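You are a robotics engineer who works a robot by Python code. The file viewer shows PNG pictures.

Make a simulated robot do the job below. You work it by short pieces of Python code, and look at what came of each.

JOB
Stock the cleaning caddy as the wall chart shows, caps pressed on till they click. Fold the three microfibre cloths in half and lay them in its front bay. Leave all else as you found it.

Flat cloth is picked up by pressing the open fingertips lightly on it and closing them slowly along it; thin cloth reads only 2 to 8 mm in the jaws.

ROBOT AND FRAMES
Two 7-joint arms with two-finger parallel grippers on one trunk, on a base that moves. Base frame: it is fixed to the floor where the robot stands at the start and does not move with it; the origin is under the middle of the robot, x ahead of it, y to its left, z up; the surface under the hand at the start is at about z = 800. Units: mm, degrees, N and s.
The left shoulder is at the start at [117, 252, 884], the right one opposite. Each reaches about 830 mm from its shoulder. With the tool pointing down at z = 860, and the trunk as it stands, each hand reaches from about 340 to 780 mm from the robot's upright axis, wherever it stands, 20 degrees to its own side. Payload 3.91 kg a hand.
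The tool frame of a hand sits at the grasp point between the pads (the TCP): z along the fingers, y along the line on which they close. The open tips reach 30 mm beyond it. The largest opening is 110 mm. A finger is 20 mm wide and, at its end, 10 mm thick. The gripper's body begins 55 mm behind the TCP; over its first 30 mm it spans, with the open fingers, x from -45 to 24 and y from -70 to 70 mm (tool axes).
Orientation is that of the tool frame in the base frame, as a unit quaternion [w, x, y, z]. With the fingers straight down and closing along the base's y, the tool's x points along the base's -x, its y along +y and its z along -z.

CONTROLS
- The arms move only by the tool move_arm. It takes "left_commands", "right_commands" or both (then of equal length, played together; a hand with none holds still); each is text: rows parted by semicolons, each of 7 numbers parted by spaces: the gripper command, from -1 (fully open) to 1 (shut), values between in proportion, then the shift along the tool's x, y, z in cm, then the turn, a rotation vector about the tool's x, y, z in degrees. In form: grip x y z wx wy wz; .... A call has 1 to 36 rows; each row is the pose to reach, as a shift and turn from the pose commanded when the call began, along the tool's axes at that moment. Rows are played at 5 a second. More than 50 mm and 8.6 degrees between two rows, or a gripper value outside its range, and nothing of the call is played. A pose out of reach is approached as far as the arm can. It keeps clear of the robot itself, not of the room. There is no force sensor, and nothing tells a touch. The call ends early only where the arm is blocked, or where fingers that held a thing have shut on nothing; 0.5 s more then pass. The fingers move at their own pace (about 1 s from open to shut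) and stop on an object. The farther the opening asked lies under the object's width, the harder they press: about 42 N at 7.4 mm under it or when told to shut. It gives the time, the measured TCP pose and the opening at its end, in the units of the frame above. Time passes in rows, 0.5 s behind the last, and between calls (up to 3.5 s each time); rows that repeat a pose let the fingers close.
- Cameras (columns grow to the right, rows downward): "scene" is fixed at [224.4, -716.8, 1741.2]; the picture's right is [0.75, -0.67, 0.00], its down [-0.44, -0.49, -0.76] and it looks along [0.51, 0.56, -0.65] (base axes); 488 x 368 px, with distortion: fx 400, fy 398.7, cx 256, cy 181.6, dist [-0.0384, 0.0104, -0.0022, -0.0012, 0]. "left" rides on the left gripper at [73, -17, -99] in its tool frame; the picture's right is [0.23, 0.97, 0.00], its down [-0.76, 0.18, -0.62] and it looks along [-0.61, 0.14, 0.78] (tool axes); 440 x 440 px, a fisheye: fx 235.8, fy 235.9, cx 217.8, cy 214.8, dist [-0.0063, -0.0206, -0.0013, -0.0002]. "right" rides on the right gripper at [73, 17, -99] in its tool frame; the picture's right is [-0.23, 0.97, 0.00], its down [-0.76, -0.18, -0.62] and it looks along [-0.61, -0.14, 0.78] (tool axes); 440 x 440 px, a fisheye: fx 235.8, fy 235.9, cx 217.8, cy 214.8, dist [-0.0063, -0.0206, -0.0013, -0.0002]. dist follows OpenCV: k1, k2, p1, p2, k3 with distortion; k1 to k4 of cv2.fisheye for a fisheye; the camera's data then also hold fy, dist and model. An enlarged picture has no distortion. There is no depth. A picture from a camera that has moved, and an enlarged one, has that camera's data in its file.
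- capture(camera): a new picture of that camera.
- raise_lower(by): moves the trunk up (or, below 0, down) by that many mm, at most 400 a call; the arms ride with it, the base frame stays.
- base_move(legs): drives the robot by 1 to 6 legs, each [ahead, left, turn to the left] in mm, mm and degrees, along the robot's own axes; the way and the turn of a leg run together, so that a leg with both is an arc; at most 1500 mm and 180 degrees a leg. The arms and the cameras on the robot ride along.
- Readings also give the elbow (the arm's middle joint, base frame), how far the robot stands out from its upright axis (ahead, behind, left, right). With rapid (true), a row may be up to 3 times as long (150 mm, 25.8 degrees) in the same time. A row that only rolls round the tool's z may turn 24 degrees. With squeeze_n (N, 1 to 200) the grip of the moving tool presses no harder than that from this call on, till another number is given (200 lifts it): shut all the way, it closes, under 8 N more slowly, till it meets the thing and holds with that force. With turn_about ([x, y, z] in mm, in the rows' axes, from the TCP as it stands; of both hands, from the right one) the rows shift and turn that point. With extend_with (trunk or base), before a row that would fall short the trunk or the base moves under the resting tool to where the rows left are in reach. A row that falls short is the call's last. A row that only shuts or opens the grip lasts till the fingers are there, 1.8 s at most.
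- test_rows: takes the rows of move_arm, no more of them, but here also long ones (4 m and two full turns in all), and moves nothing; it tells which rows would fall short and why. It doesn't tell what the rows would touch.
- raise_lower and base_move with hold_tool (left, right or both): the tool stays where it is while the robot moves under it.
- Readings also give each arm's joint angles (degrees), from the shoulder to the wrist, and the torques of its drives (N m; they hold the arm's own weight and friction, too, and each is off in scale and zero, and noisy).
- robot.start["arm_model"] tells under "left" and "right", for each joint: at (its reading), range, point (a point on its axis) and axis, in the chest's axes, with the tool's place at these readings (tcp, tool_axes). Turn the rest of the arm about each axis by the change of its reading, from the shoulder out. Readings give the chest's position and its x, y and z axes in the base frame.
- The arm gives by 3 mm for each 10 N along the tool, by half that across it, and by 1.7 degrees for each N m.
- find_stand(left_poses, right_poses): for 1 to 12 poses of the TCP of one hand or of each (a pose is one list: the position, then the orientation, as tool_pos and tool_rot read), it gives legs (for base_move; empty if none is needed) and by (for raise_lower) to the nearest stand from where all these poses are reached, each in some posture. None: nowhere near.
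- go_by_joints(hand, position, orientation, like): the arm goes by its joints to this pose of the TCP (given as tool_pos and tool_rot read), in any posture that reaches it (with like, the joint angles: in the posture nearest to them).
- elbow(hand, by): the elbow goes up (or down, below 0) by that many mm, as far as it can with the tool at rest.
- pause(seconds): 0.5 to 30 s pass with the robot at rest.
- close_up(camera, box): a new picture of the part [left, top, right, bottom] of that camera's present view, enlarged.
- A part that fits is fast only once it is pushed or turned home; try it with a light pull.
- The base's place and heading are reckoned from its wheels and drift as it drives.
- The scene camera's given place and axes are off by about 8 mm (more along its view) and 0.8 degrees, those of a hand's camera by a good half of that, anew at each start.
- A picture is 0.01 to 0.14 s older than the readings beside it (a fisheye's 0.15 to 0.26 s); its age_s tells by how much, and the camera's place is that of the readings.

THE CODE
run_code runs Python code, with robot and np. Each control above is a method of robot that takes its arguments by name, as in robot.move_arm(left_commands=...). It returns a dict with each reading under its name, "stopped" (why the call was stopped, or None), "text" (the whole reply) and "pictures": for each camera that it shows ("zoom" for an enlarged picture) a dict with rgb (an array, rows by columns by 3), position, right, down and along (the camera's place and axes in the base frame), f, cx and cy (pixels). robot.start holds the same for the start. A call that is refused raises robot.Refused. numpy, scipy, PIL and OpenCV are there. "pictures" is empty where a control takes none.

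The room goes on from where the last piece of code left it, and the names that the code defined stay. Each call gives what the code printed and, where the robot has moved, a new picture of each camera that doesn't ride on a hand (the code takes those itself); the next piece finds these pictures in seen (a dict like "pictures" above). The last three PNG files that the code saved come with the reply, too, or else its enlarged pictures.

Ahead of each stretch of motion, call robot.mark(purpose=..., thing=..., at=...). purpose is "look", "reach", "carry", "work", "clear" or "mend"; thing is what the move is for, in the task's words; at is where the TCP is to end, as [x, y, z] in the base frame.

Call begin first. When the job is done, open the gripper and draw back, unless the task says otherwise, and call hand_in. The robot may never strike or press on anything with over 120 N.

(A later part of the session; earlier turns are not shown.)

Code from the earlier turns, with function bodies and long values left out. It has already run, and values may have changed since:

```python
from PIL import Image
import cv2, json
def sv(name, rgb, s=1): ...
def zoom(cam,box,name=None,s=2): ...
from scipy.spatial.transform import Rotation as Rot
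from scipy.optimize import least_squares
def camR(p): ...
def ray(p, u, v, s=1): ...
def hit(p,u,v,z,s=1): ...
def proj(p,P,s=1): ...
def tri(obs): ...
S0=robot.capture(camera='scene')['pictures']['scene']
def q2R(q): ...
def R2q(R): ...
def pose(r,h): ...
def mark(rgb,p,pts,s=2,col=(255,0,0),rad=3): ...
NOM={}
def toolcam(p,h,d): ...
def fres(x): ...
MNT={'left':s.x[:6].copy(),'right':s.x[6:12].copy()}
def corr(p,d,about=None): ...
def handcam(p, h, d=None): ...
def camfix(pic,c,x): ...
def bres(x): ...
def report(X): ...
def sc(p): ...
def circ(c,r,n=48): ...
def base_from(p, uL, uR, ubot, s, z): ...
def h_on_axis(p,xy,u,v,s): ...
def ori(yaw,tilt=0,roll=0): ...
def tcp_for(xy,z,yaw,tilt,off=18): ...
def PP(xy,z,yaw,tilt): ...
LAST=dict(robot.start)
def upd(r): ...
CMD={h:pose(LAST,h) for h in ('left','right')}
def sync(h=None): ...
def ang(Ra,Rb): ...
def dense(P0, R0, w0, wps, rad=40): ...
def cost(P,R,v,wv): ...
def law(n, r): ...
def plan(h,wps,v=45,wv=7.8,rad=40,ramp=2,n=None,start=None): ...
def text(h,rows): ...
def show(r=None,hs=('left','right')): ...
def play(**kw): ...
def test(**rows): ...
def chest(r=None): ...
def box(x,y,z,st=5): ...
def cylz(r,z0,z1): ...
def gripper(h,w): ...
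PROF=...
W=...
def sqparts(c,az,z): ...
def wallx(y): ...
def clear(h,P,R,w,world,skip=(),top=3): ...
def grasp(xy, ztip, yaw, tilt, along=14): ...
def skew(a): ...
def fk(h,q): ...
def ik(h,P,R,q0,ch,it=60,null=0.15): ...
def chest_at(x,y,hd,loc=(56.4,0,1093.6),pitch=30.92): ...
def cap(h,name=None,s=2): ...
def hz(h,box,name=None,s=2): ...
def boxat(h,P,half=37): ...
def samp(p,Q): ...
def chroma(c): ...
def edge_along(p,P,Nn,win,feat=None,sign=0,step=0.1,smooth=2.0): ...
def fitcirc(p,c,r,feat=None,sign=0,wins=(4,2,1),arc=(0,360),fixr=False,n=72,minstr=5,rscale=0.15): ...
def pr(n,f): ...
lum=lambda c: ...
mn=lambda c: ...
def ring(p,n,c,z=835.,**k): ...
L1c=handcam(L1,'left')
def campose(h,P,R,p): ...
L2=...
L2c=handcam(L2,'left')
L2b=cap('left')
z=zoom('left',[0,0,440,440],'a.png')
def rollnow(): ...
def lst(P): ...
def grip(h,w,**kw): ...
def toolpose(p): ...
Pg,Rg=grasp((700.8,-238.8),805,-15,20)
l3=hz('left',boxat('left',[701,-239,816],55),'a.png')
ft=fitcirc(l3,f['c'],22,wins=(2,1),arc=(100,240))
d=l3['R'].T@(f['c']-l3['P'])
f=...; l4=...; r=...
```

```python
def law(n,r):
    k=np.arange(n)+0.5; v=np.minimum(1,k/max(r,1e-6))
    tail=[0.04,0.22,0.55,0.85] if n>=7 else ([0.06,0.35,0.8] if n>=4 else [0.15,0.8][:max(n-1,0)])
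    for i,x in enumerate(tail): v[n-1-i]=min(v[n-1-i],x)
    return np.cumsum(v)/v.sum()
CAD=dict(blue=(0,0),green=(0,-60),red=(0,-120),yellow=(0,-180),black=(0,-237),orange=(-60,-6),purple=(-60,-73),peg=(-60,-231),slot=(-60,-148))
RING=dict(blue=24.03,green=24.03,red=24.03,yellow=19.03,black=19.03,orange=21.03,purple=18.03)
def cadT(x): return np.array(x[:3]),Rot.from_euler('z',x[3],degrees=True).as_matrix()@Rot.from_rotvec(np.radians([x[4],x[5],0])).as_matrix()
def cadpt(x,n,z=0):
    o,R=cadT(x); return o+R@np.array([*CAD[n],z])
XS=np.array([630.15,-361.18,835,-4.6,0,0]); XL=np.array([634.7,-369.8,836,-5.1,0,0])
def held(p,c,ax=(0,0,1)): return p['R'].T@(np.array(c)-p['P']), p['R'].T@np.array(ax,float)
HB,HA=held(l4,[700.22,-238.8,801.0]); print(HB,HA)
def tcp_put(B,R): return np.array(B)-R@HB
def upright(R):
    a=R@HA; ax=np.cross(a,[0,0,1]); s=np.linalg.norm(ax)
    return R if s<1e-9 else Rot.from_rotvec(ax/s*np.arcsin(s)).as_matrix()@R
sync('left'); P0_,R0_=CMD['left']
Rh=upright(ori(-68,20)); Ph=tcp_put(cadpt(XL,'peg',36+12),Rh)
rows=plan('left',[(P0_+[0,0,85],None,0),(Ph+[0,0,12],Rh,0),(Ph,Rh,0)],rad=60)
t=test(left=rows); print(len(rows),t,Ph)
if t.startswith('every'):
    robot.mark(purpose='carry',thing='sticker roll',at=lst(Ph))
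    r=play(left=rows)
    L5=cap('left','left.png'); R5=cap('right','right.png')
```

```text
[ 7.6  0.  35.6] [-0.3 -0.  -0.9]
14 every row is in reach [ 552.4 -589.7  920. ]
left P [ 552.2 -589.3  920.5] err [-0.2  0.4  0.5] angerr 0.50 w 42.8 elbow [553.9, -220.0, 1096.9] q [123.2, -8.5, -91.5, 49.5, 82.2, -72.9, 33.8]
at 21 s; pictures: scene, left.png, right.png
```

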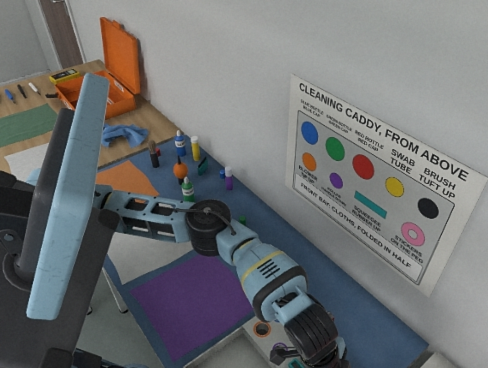

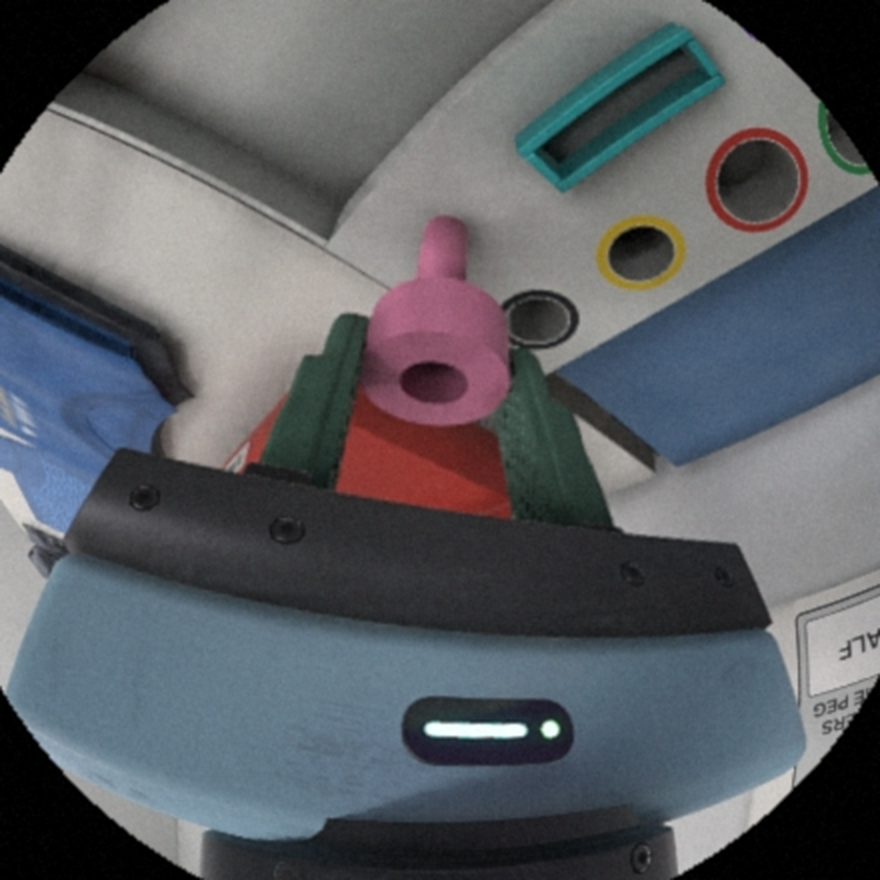

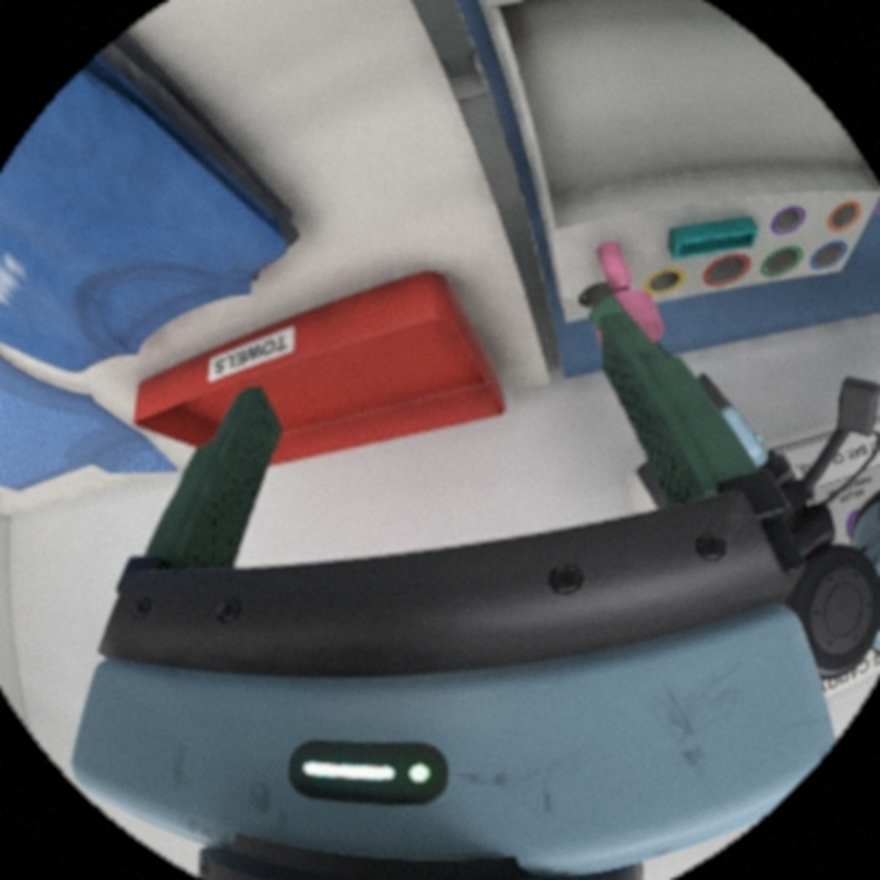

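```python
def anyzoom(h,P,half=37,name=None,s=2):
    if h=='scene': return sc(zoom('scene',boxat('scene',P,min(half,31) if half==37 else half),name,s))
    return hz(h,boxat(h,P,half),name,s)
def inview(h,P,m=8):
    if h=='scene':
        u,v=proj(sc(S0),P)[0]; return m<u<488-m and m<v<368-m
    p=handcam(robot.capture(camera=h)['pictures'][h],h); u,v=proj(p,P)[0]; return m<u<440-m and m<v<440-m
def fitcad(h,x0,rings,verbose=True,prior=0.5,win0=5):
    x=np.array(x0,float); D=[]
    for n in rings:
        c=cadpt(x,n)
        if not inview(h,c,2): continue
        p=anyzoom(h,c,37 if RING[n]<22 or h!='left' else 45)
        f=fitcirc(p,c,RING[n],feat=mn,sign=1,wins=(win0,2.5,1.2),fixr=True,minstr=25)
        if f is None or f['n']<14: continue
        f=fitcirc(p,f['c'],RING[n],feat=mn,sign=1,wins=(1,0.7),minstr=25,n=96,rscale=0.1)
        if f is None or f['n']<25 or abs(f['r']-RING[n])>0.9: continue
        if verbose: pr('  '+n,f)
        o=np.array(p['position']); d=f['E']-o; D.append((n,o,d/np.linalg.norm(d,axis=1)[:,None]))
    def res(x):
        o0,R=cadT(x); out=[]
        for n,o,d in D:
            ol=R.T@(o-o0); dl=d@R; Q=ol+dl*(-ol[2]/dl[:,2])[:,None]
            out.append((np.hypot(Q[:,0]-CAD[n][0],Q[:,1]-CAD[n][1])-RING[n])/0.2)
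        return np.r_[np.concatenate(out),x[4:6]/prior*3]
    s=least_squares(res,x,loss='soft_l1')
    if verbose: print(h,'caddy',np.round(s.x,2).tolist(),'rms %.2f'%(0.2*np.sqrt(np.mean(s.fun**2))),[n for n,_,_ in D])
    return s.x
def axisframe(a):
    a=np.array(a,float); a/=np.linalg.norm(a); e1=np.cross([0,1,0],a); e1/=np.linalg.norm(e1); return a,e1,np.cross(a,e1)
def featpts(o,B,a,feats):
    a,e1,e2=axisframe(a); Ps=[];Ns=[];Ts=[];ids=[]
    for k,ft in enumerate(feats):
        v=o-B; ph=np.arctan2(v@e2,v@e1); dist=np.hypot(v@e1,v@e2)
        if ft[0]=='c':
            _,r,z,a0,a1=ft; t=ph+np.radians(np.linspace(a0,a1,max(8,int(abs(a1-a0)/5))))
            N=np.outer(np.cos(t),e1)+np.outer(np.sin(t),e2); Ps.append(B+z*a+r*N); Ns.append(N); Ts.append(np.cross(a,N)); ids+=[k]*len(t)
        else:
            _,r,z0,z1=ft[:4]; zs=np.linspace(z0,z1,max(5,int((z1-z0)/1.2)))
            for sg in (ft[4] if len(ft)>4 else (-1,1)):
                t=ph+sg*np.arccos(r/dist); N=np.cos(t)*e1+np.sin(t)*e2
                Ps.append(B+np.outer(zs,a)+r*N); Ns.append(np.tile(N,(len(zs),1))); Ts.append(np.tile(a,(len(zs),1))); ids+=[k]*len(zs)
    P=np.vstack(Ps);T=np.vstack(Ts);N=np.vstack(Ns); V=P-o; V/=np.linalg.norm(V,axis=1)[:,None]
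    M=np.cross(V,T); M/=np.linalg.norm(M,axis=1)[:,None]; M*=np.sign((M*N).sum(1)+1e-12)[:,None]
    return P,M,np.array(ids)
def fitobj(ps,B,feats,a=(0,0,1),sB=(20,20,20),sa=0.5,wins=(3,1.5,0.8),minstr=5,name=None,verbose=True,lab=''):
    # ps: a picture or a list of them; feats: one list, or one per picture
    if isinstance(ps,dict): ps=[ps]; feats=[feats]
    B0=np.array(B,float); a0,e1,e2=axisframe(a); x=np.zeros(5)
    def un(x): a=a0+np.radians(x[3])*e1+np.radians(x[4])*e2; return B0+x[:3],a/np.linalg.norm(a)
    for win in wins:
        D=[]
        for p,ft in zip(ps,feats):
            o=np.array(p['position'],float); P,M,ids=featpts(o,*un(x),ft)
            t,s_,good=edge_along(p,P,M,win); good&=s_>minstr
            d=P+t[:,None]*M-o; d/=np.linalg.norm(d,axis=1)[:,None]; D.append((o,ft,d,good,ids))
        def res(x,raw=False):
            out=[]
            for o,ft,d,good,ids in D:
                P,M,_=featpts(o,*un(x),ft); Q=o+d*((P-o)*d).sum(1)[:,None]; out.append(((Q-P)*M).sum(1)[good])
            return out if raw else np.concatenate(out)
        for fs in (win/3,0.12):
            def rr(x):
                e=res(x)/fs; return np.r_[np.sign(e)*np.sqrt(np.log1p(e*e))*0.35,x[:3]/np.array(sB),x[3:]/sa]
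            x=least_squares(rr,x,diff_step=None,x_scale=1.0).x
    B,a=un(x); E=res(x,True)
    if verbose:
        info=[]
        for (o,ft,d,good,ids),e in zip(D,E):
            info.append(' '.join('%d/%d:%+.2f'%((np.abs(e[ids[good]==k])<0.3).sum(),(ids==k).sum(),np.median(e[ids[good]==k]) if (ids[good]==k).any() else 9) for k in range(len(ft))))
        print(lab,'B %.2f %.2f %.2f tilt %.2f %.2f |'%(*B,*np.degrees(a[:2])),' || '.join(info))
    if name:
        ims=[mark(p['rgb'],p,featpts(np.array(p['position'],float),B,a,ft)[0],2,(255,255,0),1) for p,ft in zip(ps,feats)]
        Hh=max(i.shape[0] for i in ims); Image.fromarray(np.hstack([np.pad(i,((0,Hh-i.shape[0]),(0,0),(0,0))) for i in ims])).save(name)
    inl=sum((np.abs(e)<0.3).sum() for e in E)/sum(len(d[3]) for d in D)
    return B,a,inl
x1=fitcad('left',XL,['black','yellow','red','green','purple'])
print('peg by rings',cadpt(x1,'peg'))
p=anyzoom('left',cadpt(x1,'peg',30),62)
Bp,_,_=fitobj(p,cadpt(x1,'peg'),[('c',8.5,0,-80,80),('s',8.5,1,18)],sB=(9,9,0.2),sa=0.1,lab='peg',name='a.png')
FROLL=[('c',22,0,-70,70),('c',22,22,-60,60),('c',10,22,0,360),('c',22,22,130,230)]
Bh,ah,_=fitobj(p,p['P']+p['R']@HB,FROLL,a=p['R']@HA,sa=3,lab='roll',name='b.png')
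print('offset',Bp-Bh)
print('peg in caddy frame',cadT(x1)[1].T@(Bp-x1[:3]))
pz=anyzoom('right',cadpt(XS,'peg',30),37,'c.png')
```

```text
black 609.67 -604.94 836.00 r 19.27 n 72 rms 0.09
  yellow 614.64 -547.75 836.00 r 19.13 n 96 rms 0.08
  red 619.43 -488.21 836.00 r 23.81 n 95 rms 0.11
  green 624.59 -429.16 836.00 r 23.73 n 61 rms 0.09
  purple 564.47 -436.39 836.00 r 17.79 n 49 rms 0.03
left caddy [631.87, -368.62, 833.1, -5.44, -0.83, -0.12] rms 0.10 ['black', 'yellow', 'red', 'green', 'purple']
peg by rings [ 550.2 -592.9  836.3]
peg B 550.16 -591.64 836.32 tilt 0.00 -0.00 | 30/32:-0.00 27/28:-0.02
roll B 553.94 -595.07 883.83 tilt 0.22 0.92 | 25/28:-0.02 21/24:-0.03 60/72:+0.03 0/20:+9.00
offset [ -3.8   3.4 -47.5]
peg in caddy frame [ -60.2 -229.8    0. ]
at 21 s; pictures: a.png, b.png, c.png
```

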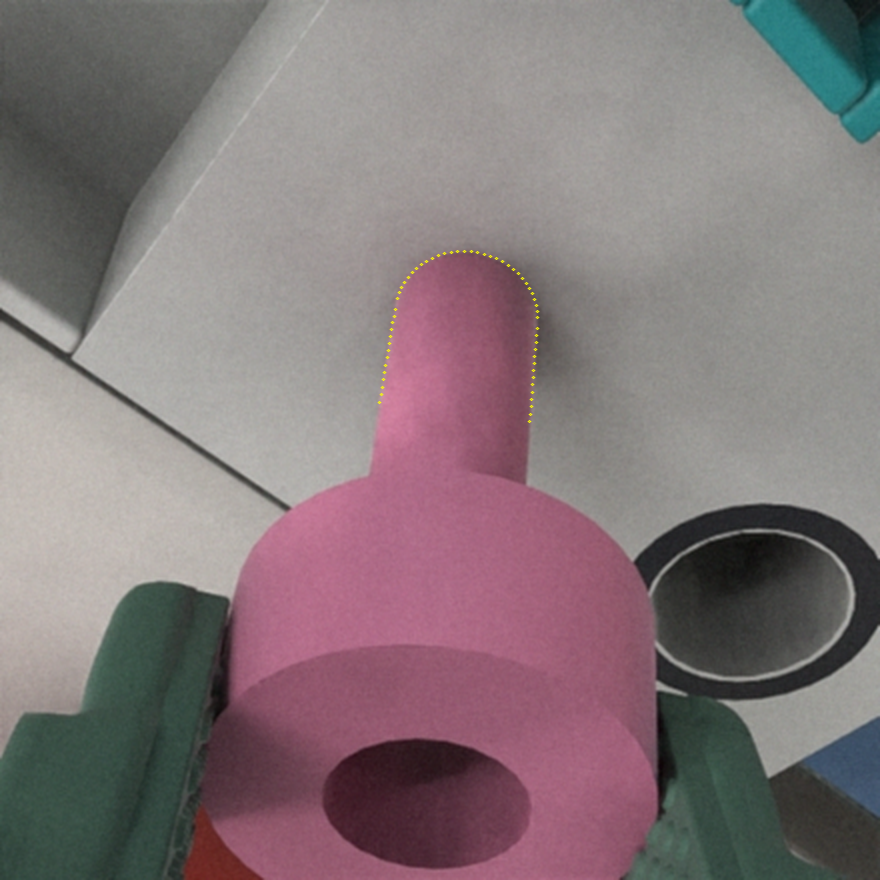

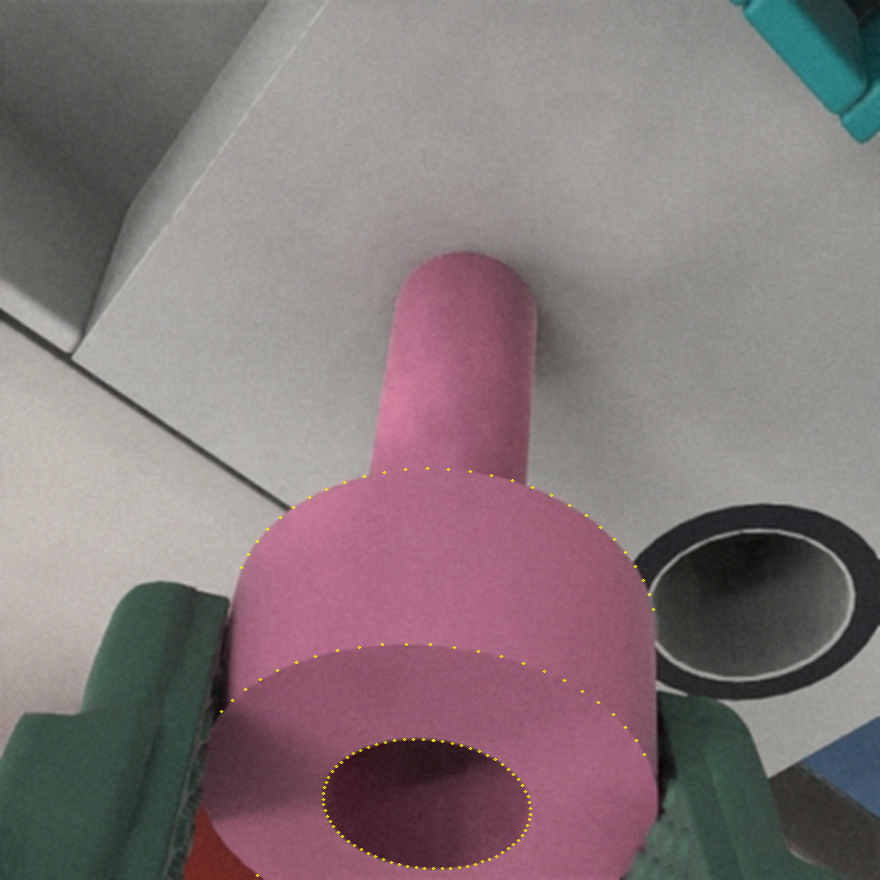

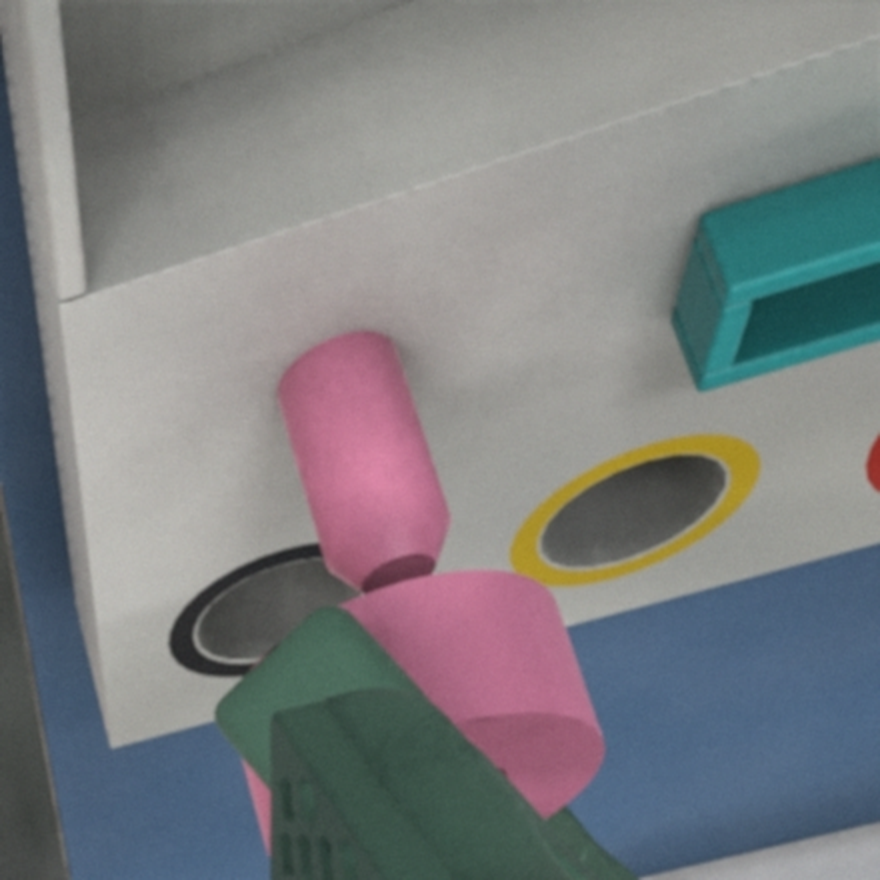

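```python
def turn_mount(h,rv):
    d=MNT[h]; dR=Rot.from_rotvec(np.radians(rv)); piv=np.array([0,0,30.]); t=NOM[h][0]+d[:3]
    MNT[h]=np.r_[piv+dR.apply(t-piv)-NOM[h][0],np.degrees((dR*Rot.from_rotvec(np.radians(d[3:]))).as_rotvec())]
MNT0={k:v.copy() for k,v in MNT.items()}
turn_mount('left',[-0.29,0.85,0]); turn_mount('right',[0.3,-0.35,0.1]); print(MNT)
x1=fitcad('left',x1,['black','yellow','red','green','purple'])
p=anyzoom('left',cadpt(x1,'peg',30),62)
Bp,_,_=fitobj(p,cadpt(x1,'peg'),[('c',8.5,0,-80,80),('s',8.5,1,18)],sB=(9,9,0.2),sa=0.1,lab='peg')
Bh,ah,_=fitobj(p,Bh,FROLL,sa=3,lab='roll')
print('offset',Bp-Bh, 'peg in caddy frame',cadT(x1)[1].T@(Bp-x1[:3]))
xr=fitcad('right',XS+[2,0,0,-0.5,0,0],['black','yellow','red','green','purple','orange','blue'],win0=7)
Bpr,_,_=fitobj(pz,cadpt(xr,'peg'),[('c',8.5,0,-80,80),('s',8.5,1,26)],sB=(9,9,0.2),sa=0.1,lab='peg R',wins=(5,2,1)) 
```

```text
{'left': array([-2.9, -0.3, -0.3, -0.2,  0.8, -0.1]), 'right': array([ 3.3,  3.1,  4.5,  0.4, -0.2, -0.1])}
  black 609.18 -603.44 836.53 r 19.02 n 74 rms 0.05
  yellow 615.17 -547.03 835.71 r 19.16 n 96 rms 0.03
  red 621.42 -486.86 834.84 r 24.26 n 96 rms 0.07
  green 627.97 -426.04 833.97 r 24.44 n 61 rms 0.04
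  purple 565.96 -433.52 834.03 r 18.42 n 49 rms 0.02
left caddy [631.39, -367.58, 836.64, -5.35, 0.07, 0.05] rms 0.07 ['black', 'yellow', 'red', 'green', 'purple']
peg B 550.09 -590.86 836.43 tilt -0.01 -0.00 | 29/32:-0.00 27/28:+0.03
roll B 553.95 -594.95 883.86 tilt 0.24 -0.05 | 26/28:-0.01 22/24:-0.05 60/72:+0.04 0/20:+9.00
offset [ -3.9   4.1 -47.4] peg in caddy frame [ -60.1 -229.9    0. ]
  yellow 628.01 -541.96 835.00 r 19.28 n 89 rms 0.10
  red 633.82 -481.06 835.00 r 24.38 n 88 rms 0.10
  green 639.30 -420.32 835.00 r 24.36 n 58 rms 0.13
  purple 576.52 -428.45 835.00 r 18.04 n 30 rms 0.12
  orange 582.99 -360.55 835.00 r 21.18 n 29 rms 0.12
right caddy [638.96, -363.81, 838.32, -5.15, 0.08, -0.07] rms 0.18 ['yellow', 'red', 'green', 'purple', 'orange']
peg R B 556.54 -586.45 837.90 tilt 0.00 -0.01 | 32/32:+0.01 35/40:-0.07
at 21 s; pictures: 149_zoom.png, 152_zoom.png, 155_zoom.png
```

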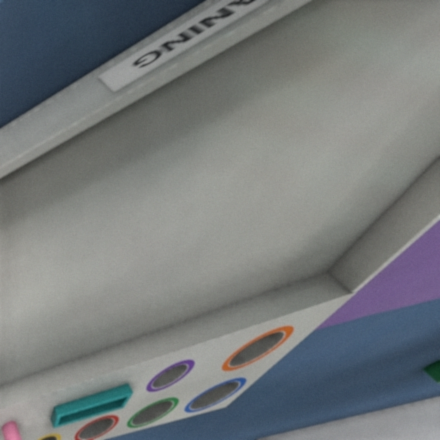

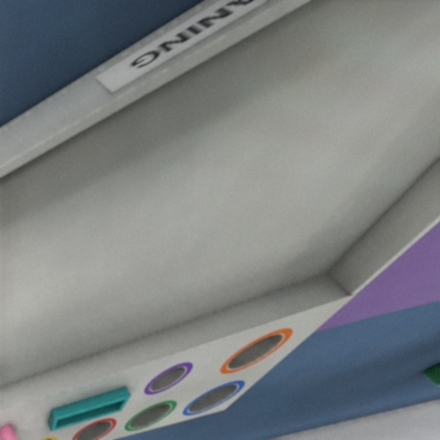

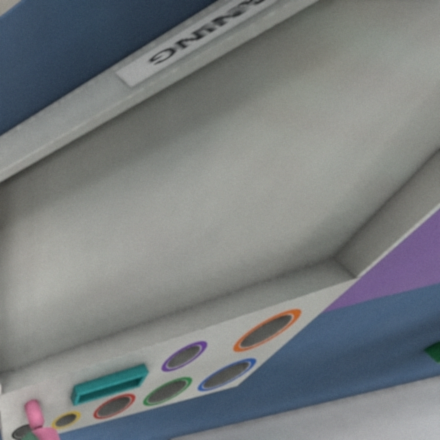

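```python
CAD['peg']=(-60,-230); XL=x1.copy(); XR=xr.copy()
def csync(h='left'):
    p=handcam(cap(h),h); CMD[h]=(p['P'].copy(),p['R'].copy()); return CMD[h]
P,R=csync(); d=Bp-Bh
Pd=P+d+[0,0,0.3]
robot.mark(purpose='carry',thing='sticker roll',at=lst(Pd))
r=play(left=plan('left',[(P+[d[0],d[1],-5],R,0),(Pd,R,0)],v=12,rad=4))
p=anyzoom('left',Bp+[0,0,12],62)
Bh2,ah2,_=fitobj(p,Bp,FROLL[:2],sa=3,lab='roll',name='a.png')
print(LAST['left_joint torques'])
pz=anyzoom('right',cadpt(XR,'peg',15),37,'b.png')
```

```text
left P [ 549.  -585.2  873.8] err [ 1.  -0.1  0.5] angerr 0.14 w 42.8 elbow [558.0, -218.3, 1074.9] q [119.7, -7.8, -95.0, 51.6, 80.6, -68.7, 36.2]
roll B 549.78 -588.01 840.20 tilt -0.54 -0.37 | 18/28:+0.04 23/24:-0.00
[21.76, -0.45, 7.09, -0.37, -0.2, 0.47, 0.03]
at 22 s; pictures: scene, a.png, b.png
```

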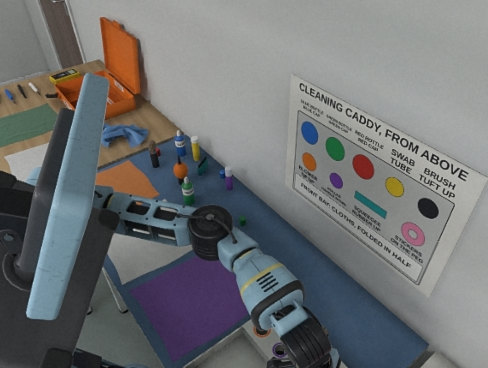

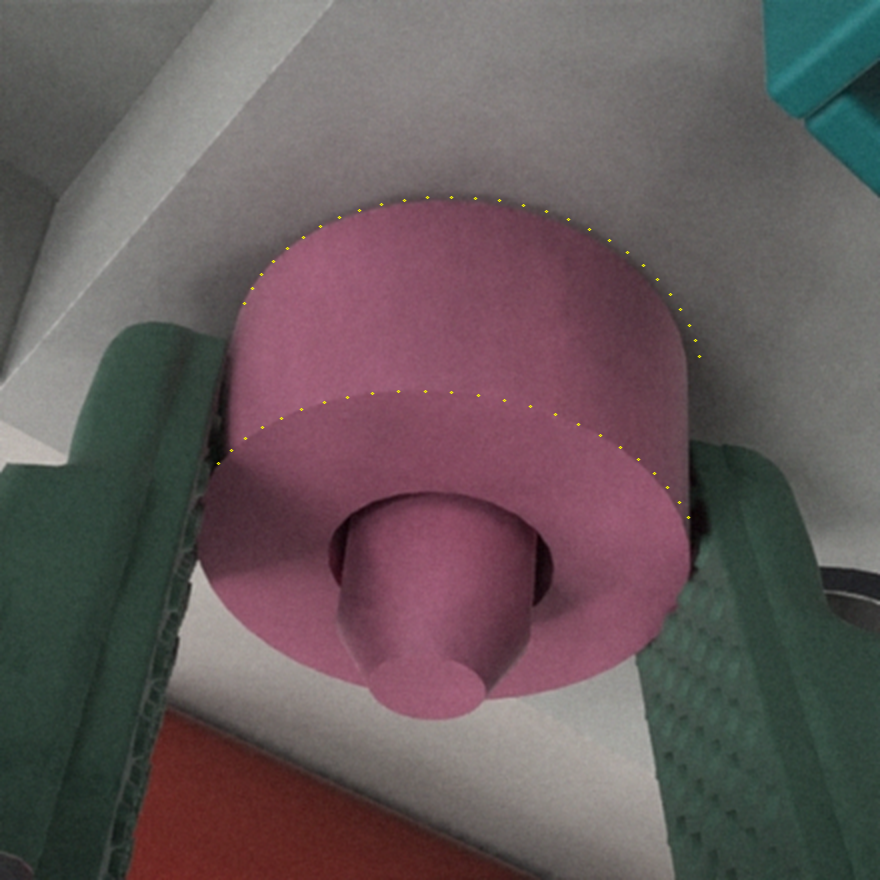

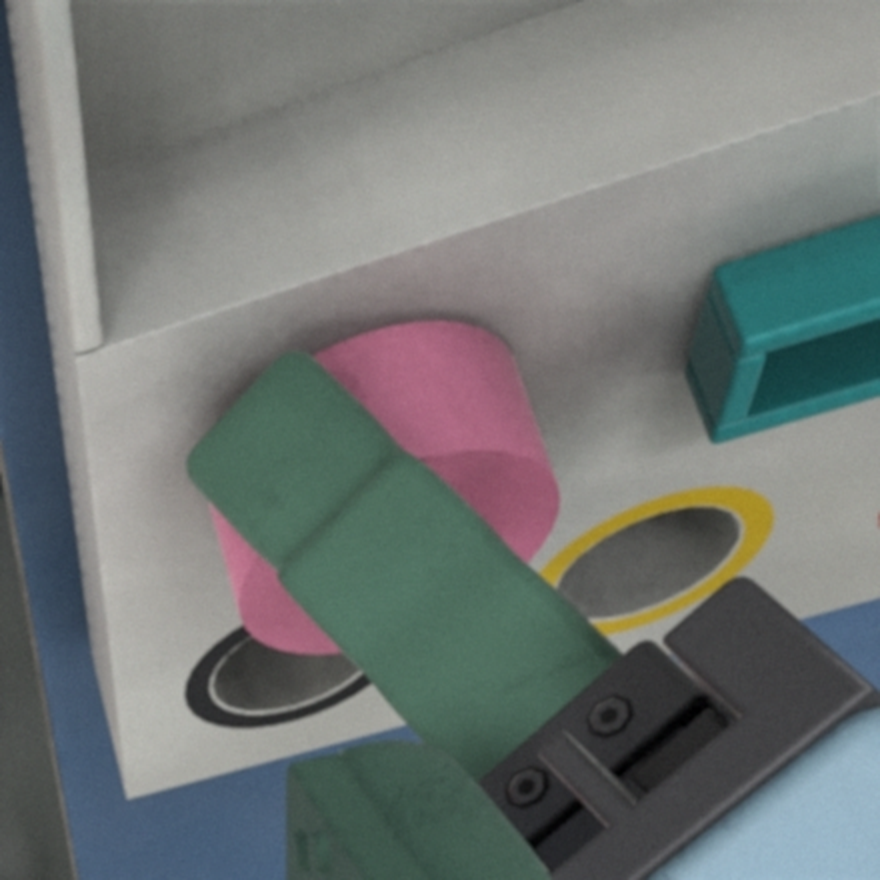

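```python
def s2o(xy):  # scene frame -> frame of the left arm at this stand (rough)
    R=Rot.from_euler('z',-0.6,degrees=True).as_matrix()[:2,:2]; return R@(np.array(xy[:2])-[630.15,-361.18])+[633.5,-368]
W={n:(np.r_[s2o(c),801.],k) for n,(c,k) in W.items() if n not in('roll','peg')}
W['roll']=(cadpt(XL,'peg'),'roll'); W['peg']=(cadpt(XL,'peg'),'peg'); PROF['peg']=[(8.5,0,36)]
def wallx(y): return 921+0.09*(y-65)
def pathclear(h,rows,skip=(),world=None):
    best={}
    for i,(P,R,w) in enumerate(rows):
        near={n:v for n,v in (world or W).items() if np.hypot(*(v[0][:2]-P[:2]))<260}
        for d,a,b in clear(h,P,R,max(w,HW.get(h,0)),near,skip,top=4):
            if b not in best or d<best[b][0]: best[b]=(d,a,i)
    return sorted([(v[0],k,v[1],v[2]) for k,v in best.items()])[:5]
HW={}
def run(rows,purpose,thing,skip=(),lim=6,h='left',**kw):
    t=test(**{h:rows}); c=pathclear(h,rows,skip); print(len(rows),'rows;',t,'| clear',c)
    if t.startswith('every') and (not c or c[0][0]>=lim):
        robot.mark(purpose=purpose,thing=thing,at=lst(rows[-1][0])); return play(**{h:rows},**kw)
    print('NOT RUN'); return None
P,R=CMD['left']
robot.mark(purpose='clear',thing='sticker roll',at=lst(P+[0,0,70]))
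r=grip('left',58)
Pg,Rg=grasp(W['brush'][0],843,28,35); Ppre=Pg-75*Rg[:,2]
rows=plan('left',[(P+[0,0,95],R,58),(Ppre+[-25,-30,35],Rg,58),(Ppre,Rg,58)],rad=60)
r=run(rows,'reach','brush',skip=['roll','peg'])
if r: L6=cap('left','left.png'); anyzoom('right',cadpt(XR,'peg',15),37,'b.png')
```

```text
left P [ 548.7 -585.4  872.7] err [ 0.7 -0.3 -0.6] angerr 0.16 w 57.6 elbow [558.0, -218.3, 1074.9] q [119.7, -7.8, -95.1, 51.7, 80.5, -68.6, 36.3]
27 rows; left hand would fall short: row 13, 14, 15, 16, 17, 18, 19, 20, 21, 22, 23, 24, 25, 26, 27 (row 13: joint 4 at its end (1 is at the shoulder); short by 33.0 mm and 3.0 degrees; another posture of the arm reaches the last pose; with extend_with the robot looks for a place from which the rows are in reach) | clear [(22, 'brush', 'fing', 26), (51, 'greenB', 'fing', 19), (60, 'blower', 'fing', 21), (65, 'redB', 'fing', 13), (66, 'peg', 'body', 0)]
NOT RUN
at 23 s; pictures: scene
```

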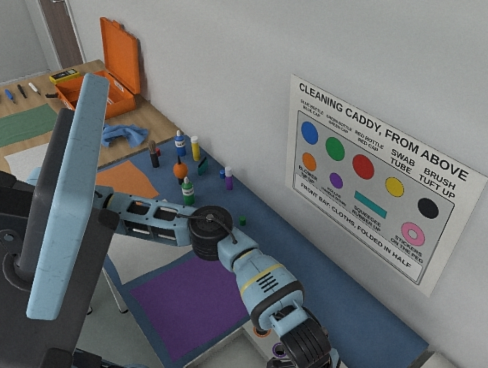

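```python
P,R=CMD['left']
rows=plan('left',[(P+[0,0,95],R,58),((745,-20,995),ori(-18,18),58),(Ppre+[20,-45,55],ori(22,30),58),(Ppre,Rg,58)],rad=120)
rows=plan('left',[(P+[0,0,60],R,58),(P+[25,50,115],R,58),((755,-20,1000),ori(-18,18),58),(Ppre+[15,-40,50],ori(22,30),58),(Ppre,Rg,58)],rad=200)
r=run(rows,'reach','brush',skip=['roll','peg'])
if r: L6=cap('left','left.png'); anyzoom('right',cadpt(XR,'peg',15),37,'b.png')
```

```text
28 rows; every row is in reach | clear [(20, 'brush', 'fing', 25), (33, 'blower', 'fing', 22), (51, 'greenB', 'fing', 20), (58, 'redB', 'fing', 15), (66, 'peg', 'body', 0)]
left P [707.5 366.9 936.1] err [-0.2 -0.5  1.4] angerr 0.23 w 57.6 elbow [342.9, 359.9, 947.9] q [152.4, 146.6, -89.3, 123.6, 53.4, -92.4, 37.1]
at 29 s; pictures: scene, left.png, b.png
```

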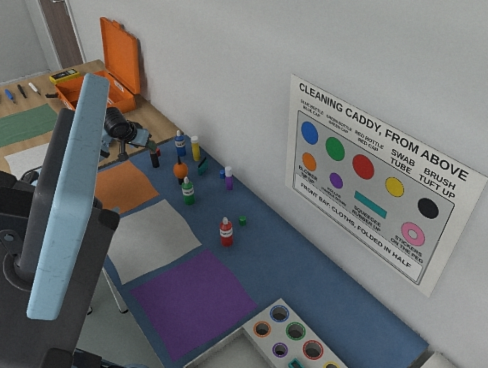

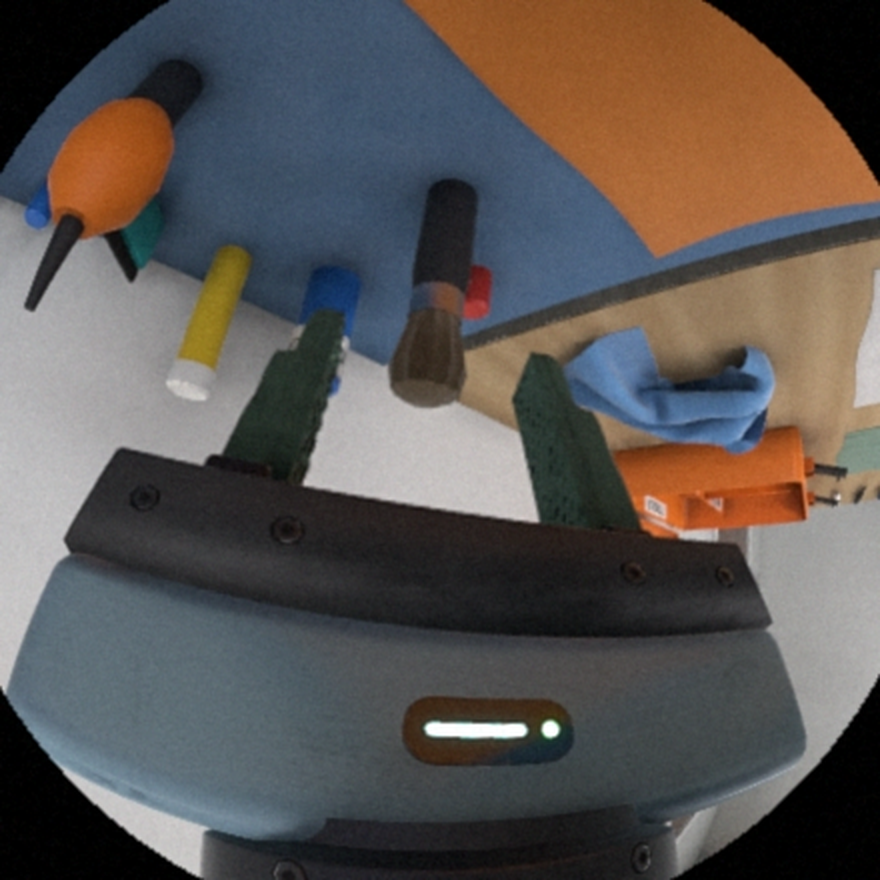

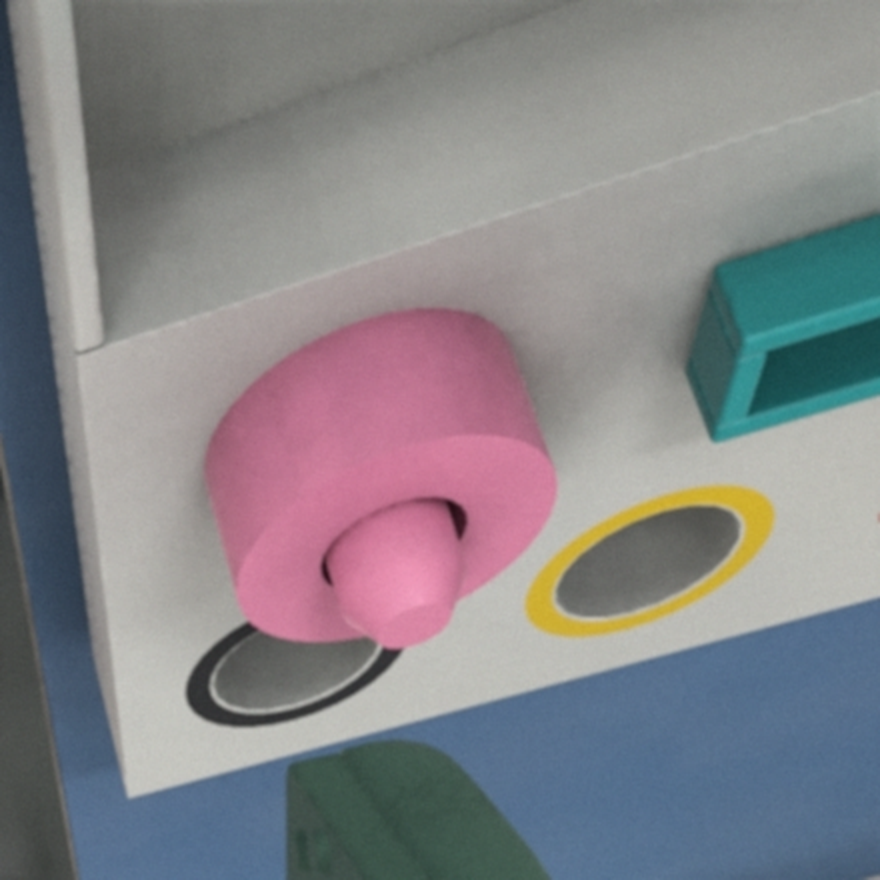

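```python
p=anyzoom('left',W['brush'][0]+[0,0,45],62,'b.png')
L6c=handcam(L6,'left'); c=hit(L6c,452,200,801,2); print(c,W['brush'][0])
FBR=[('c',13,1,-50,50),('s',13,4,48)]
B,a,inl=fitobj(p,c,FBR,sB=(9,9,1.5),sa=0.5,wins=(5,2,1),name='a.png',lab='brush')
def profile(p,B,a,zs,rmax=30,rmin=3):
    a,e1,e2=axisframe(a); o=np.array(p['position']); v=o-B; u=np.cross(a,v); u/=np.linalg.norm(u)
    rr=np.arange(-rmax,rmax+.01,0.125); Q=B+zs[:,None,None]*a+rr[None,:,None]*u
    c,ok=samp(p,Q); return c.astype(np.uint8)
im=profile(p,B,a,np.arange(125,-20,-0.125)).copy()
for z in range(0,125,10): cv2.line(im,(0,int((125-z)*8)),(40,int((125-z)*8)),(255,255,0),1); cv2.putText(im,str(z),(2,int((125-z)*8)-3),0,0.5,(255,255,0))
Image.fromarray(im).save('c.png')
```

```text
[756.  395.2 801. ] [753.8 391.9 801. ]
brush B 755.40 395.40 798.35 tilt -0.12 0.23 | 15/20:+0.04 72/72:-0.04
at 29 s; pictures: b.png, a.png, c.png
```

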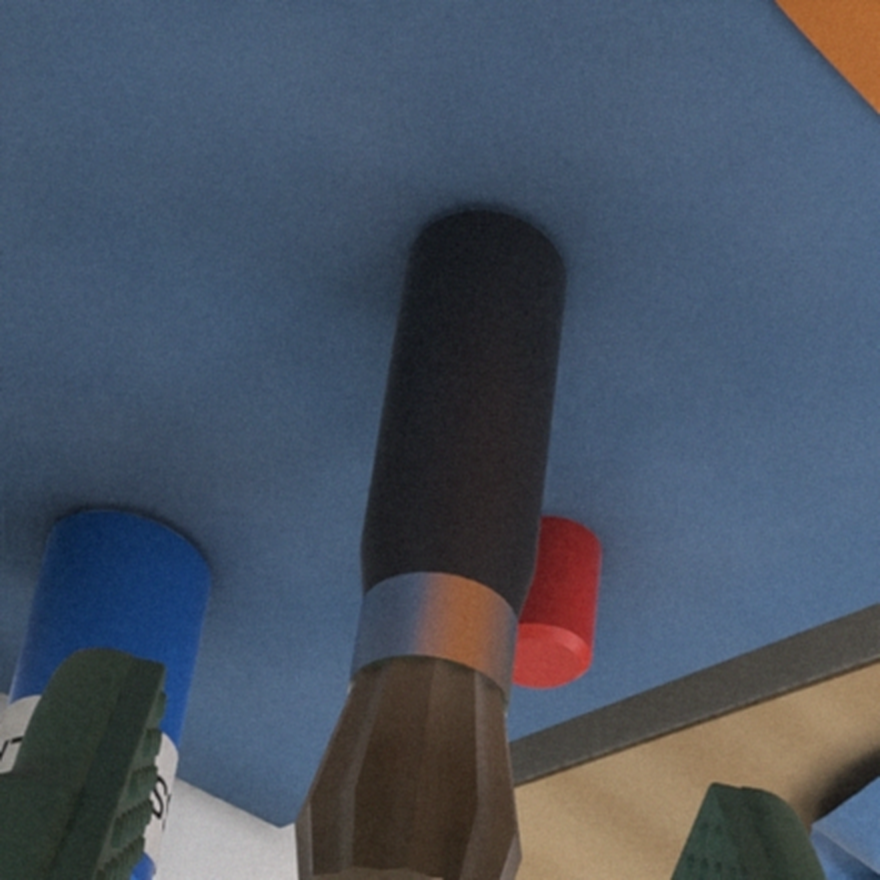

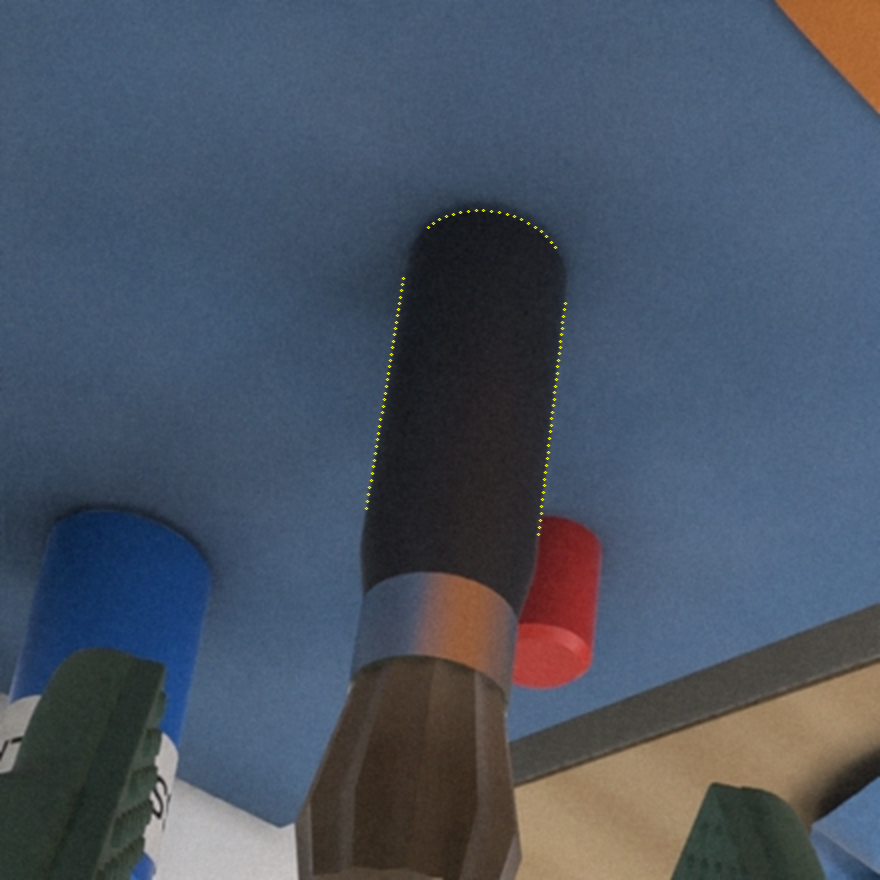

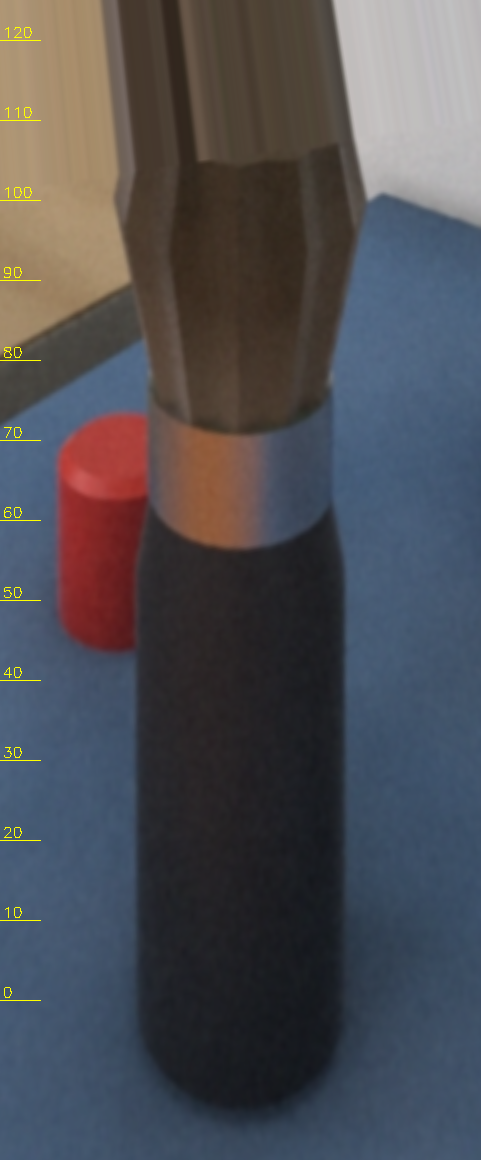

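```python
PROF['brush']=[(13,0,57),(11.5,57,80),(15.8,80,113)]
W['brush']=(np.r_[B[:2],799.5],'brush')
w=dict(W); w['brush']=(cadpt(XL,'black',-31),'brush')
for y in (-40,-50,-60,-70,-80):
    P_,R_=grasp(w['brush'][0],w['brush'][0][2]+40,y,35); print(y,clear('left',P_,R_,33,w,['brush']),ik('left',P_+[0,0,45],R_,[119.7,-7.8,-95,51,80,-68,36],chest())[0])
csync(); Pg,Rg=grasp(B,799.5+40,28,35)
r=run(plan('left',[(Pg,Rg,52)],v=25),'reach','brush',skip=['brush'])
if r:
    p=anyzoom('left',B+[0,0,35],70)
    B1,a1,inl=fitobj(p,B,[('c',13,1,-50,50),('s',13,4,40)],sB=(9,9,1.5),sa=0.5,wins=(4,2,1),name='a.png',lab='brush')
    d=p['R'].T@(B1+[0,0,55]-p['P']); print('in tool',d,inl)
    if inl>0.6 and abs(d[1])<3:
        r=grip('left',0)
        p=anyzoom('left',B+[0,0,35],70)
        FBR=[('c',13,1,-50,50),('s',13,4,34),('c',11.5,64,-60,60),('c',11.5,78,-60,60)]
        B2,a2,inl=fitobj(p,B1,FBR,sB=(9,9,1.5),sa=1,wins=(3,2,1),name='b.png',lab='brush')
        HB,HA=held(p,B2,a2); print(HB,HA)
```

```text
-40 [(16, 'fing', 'roll'), (16, 'body', 'brush'), (19, 'fing', 'peg')] [117.8  -8.7 -85.5  51.3  53.1 -76.1  65.5]
-50 [(12, 'fing', 'roll'), (15, 'fing', 'peg'), (16, 'body', 'brush')] [116.9  -4.7 -84.2  56.2  54.6 -72.3  56.7]
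-60 [(8, 'fing', 'roll'), (12, 'fing', 'peg'), (16, 'body', 'brush')] [116.   -1.5 -82.6  59.1  57.4 -68.5  46.3]
-70 [(5, 'fing', 'roll'), (12, 'fing', 'peg'), (16, 'body', 'brush')] [115.1   0.8 -80.8  60.   61.5 -65.1  34.1]
-80 [(4, 'fing', 'roll'), (15, 'fing', 'peg'), (16, 'body', 'brush')] [114.2   2.1 -78.8  59.1  67.1 -62.7  20.2]
7 rows; every row is in reach | clear [(16, 'brush', 'body', 6), (41, 'redcap', 'fing', 6), (61, 'blower', 'body', 6), (65, 'blueB', 'fing', 5)]
left P [746.6 390.8 870. ] err [-0.7 -0.3  0.2] angerr 0.23 w 53.6 elbow [347.1, 374.8, 984.8] q [142.9, 143.6, -100.7, 112.8, 52.1, -72.3, 41.8]
brush B 755.53 395.31 797.31 tilt -0.17 0.23 | 14/20:+0.02 59/60:-0.01
in tool [ 2.6 -0.3 19.7] 0.9125
left P [746.7 390.7 870.2] err [-0.6 -0.4  0.4] angerr 0.21 w 23.8 elbow [347.2, 375.0, 983.9] q [143.0, 143.6, -100.7, 112.8, 52.1, -72.3, 41.7]
brush B 755.31 395.16 799.02 tilt 0.83 0.95 | 11/20:+0.06 50/50:+0.01 24/24:-0.05 6/24:+0.47
[33.5 -0.1 63.3] [-0.6  0.  -0.8]
at 32 s; pictures: scene, a.png, b.png
```

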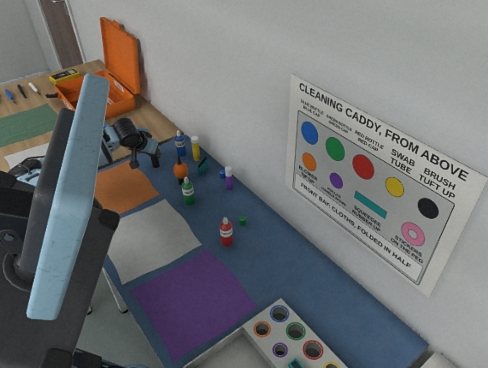

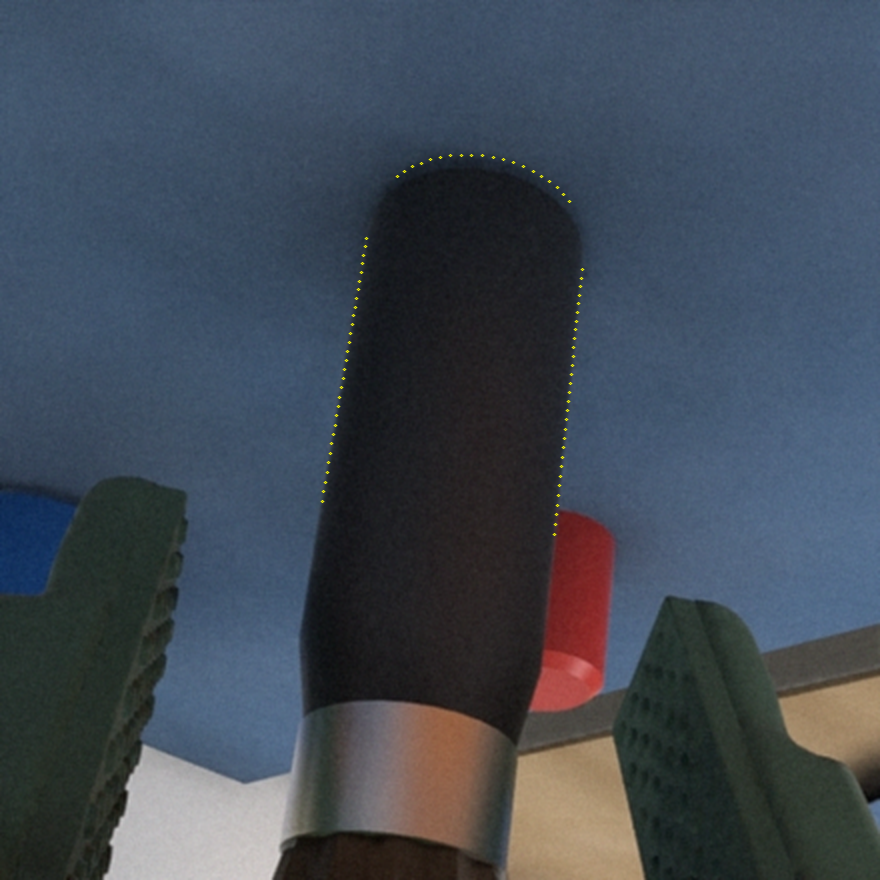

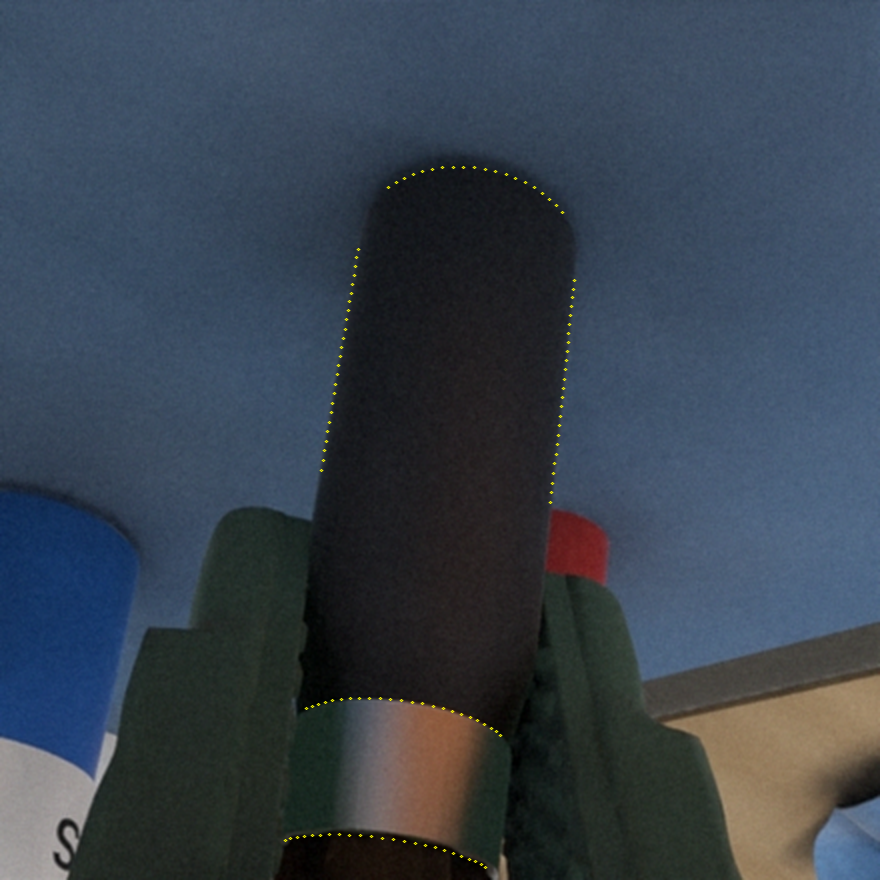

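```python
HELD={}
def hold(p,B,a,kind,h='left'):
    global HB,HA
    HB,HA=held(p,B,a); a_,e1,e2=axisframe(HA)
    G=np.vstack([circ([0,0,z],r_,16) for r_,z0,z1 in PROF[kind] for z in np.linspace(z0,z1,max(2,int((z1-z0)/10)+1))])
    HELD[h]=HB+G@np.array([e1,e2,a_])
_gr=gripper
def gripper(h,w):
    g=_gr(h,w)
    if h in HELD: g['held']=HELD[h]
    return g
def flat_a(p,a):  # keep the sideways lean that the picture shows; take the rest from the upright stand
    t=p['R'].T@np.array(a); v=p['R'].T@np.array([0,0,1.]); v[1]=t[1]; return p['R']@(v/np.linalg.norm(v))
hold(p,np.r_[B2[:2],799.5],flat_a(p,a2),'brush'); HW['left']=24; W.pop('brush'); print(HB,np.round(HA,4).tolist())
P,R=csync()
Rh=upright(ori(-52,35)); Ph=tcp_put(cadpt(XL,'black',10),Rh)
rows=plan('left',[(P+[0,0,60],R,0),(P+[5,-25,165],R,0),((790,0,1035),ori(-15,35),0),(Ph+[8,35,75],Rh,0),(Ph+[0,0,25],Rh,0),(Ph,Rh,0)],rad=200)
r=run(rows,'carry','brush')
if r: L7=cap('left','left.png')
```

```text
[33.2 -0.1 62.9] [-0.5732, 0.0038, -0.8194]
30 rows; every row is in reach | clear [(25, 'roll', 'held', 27), (38, 'blower', 'held', 6), (39, 'peg', 'held', 27), (42, 'redcap', 'held', 0), (64, 'redB', 'held', 14)]
left P [ 599.5 -597.1  912.1] err [-4.2 -0.4 -4.8] angerr 0.55 w 23.8 elbow [573.0, -207.0, 1075.9] q [119.4, -4.7, -90.7, 56.2, 60.4, -68.5, 56.9]
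at 38 s; pictures: scene, left.png
```

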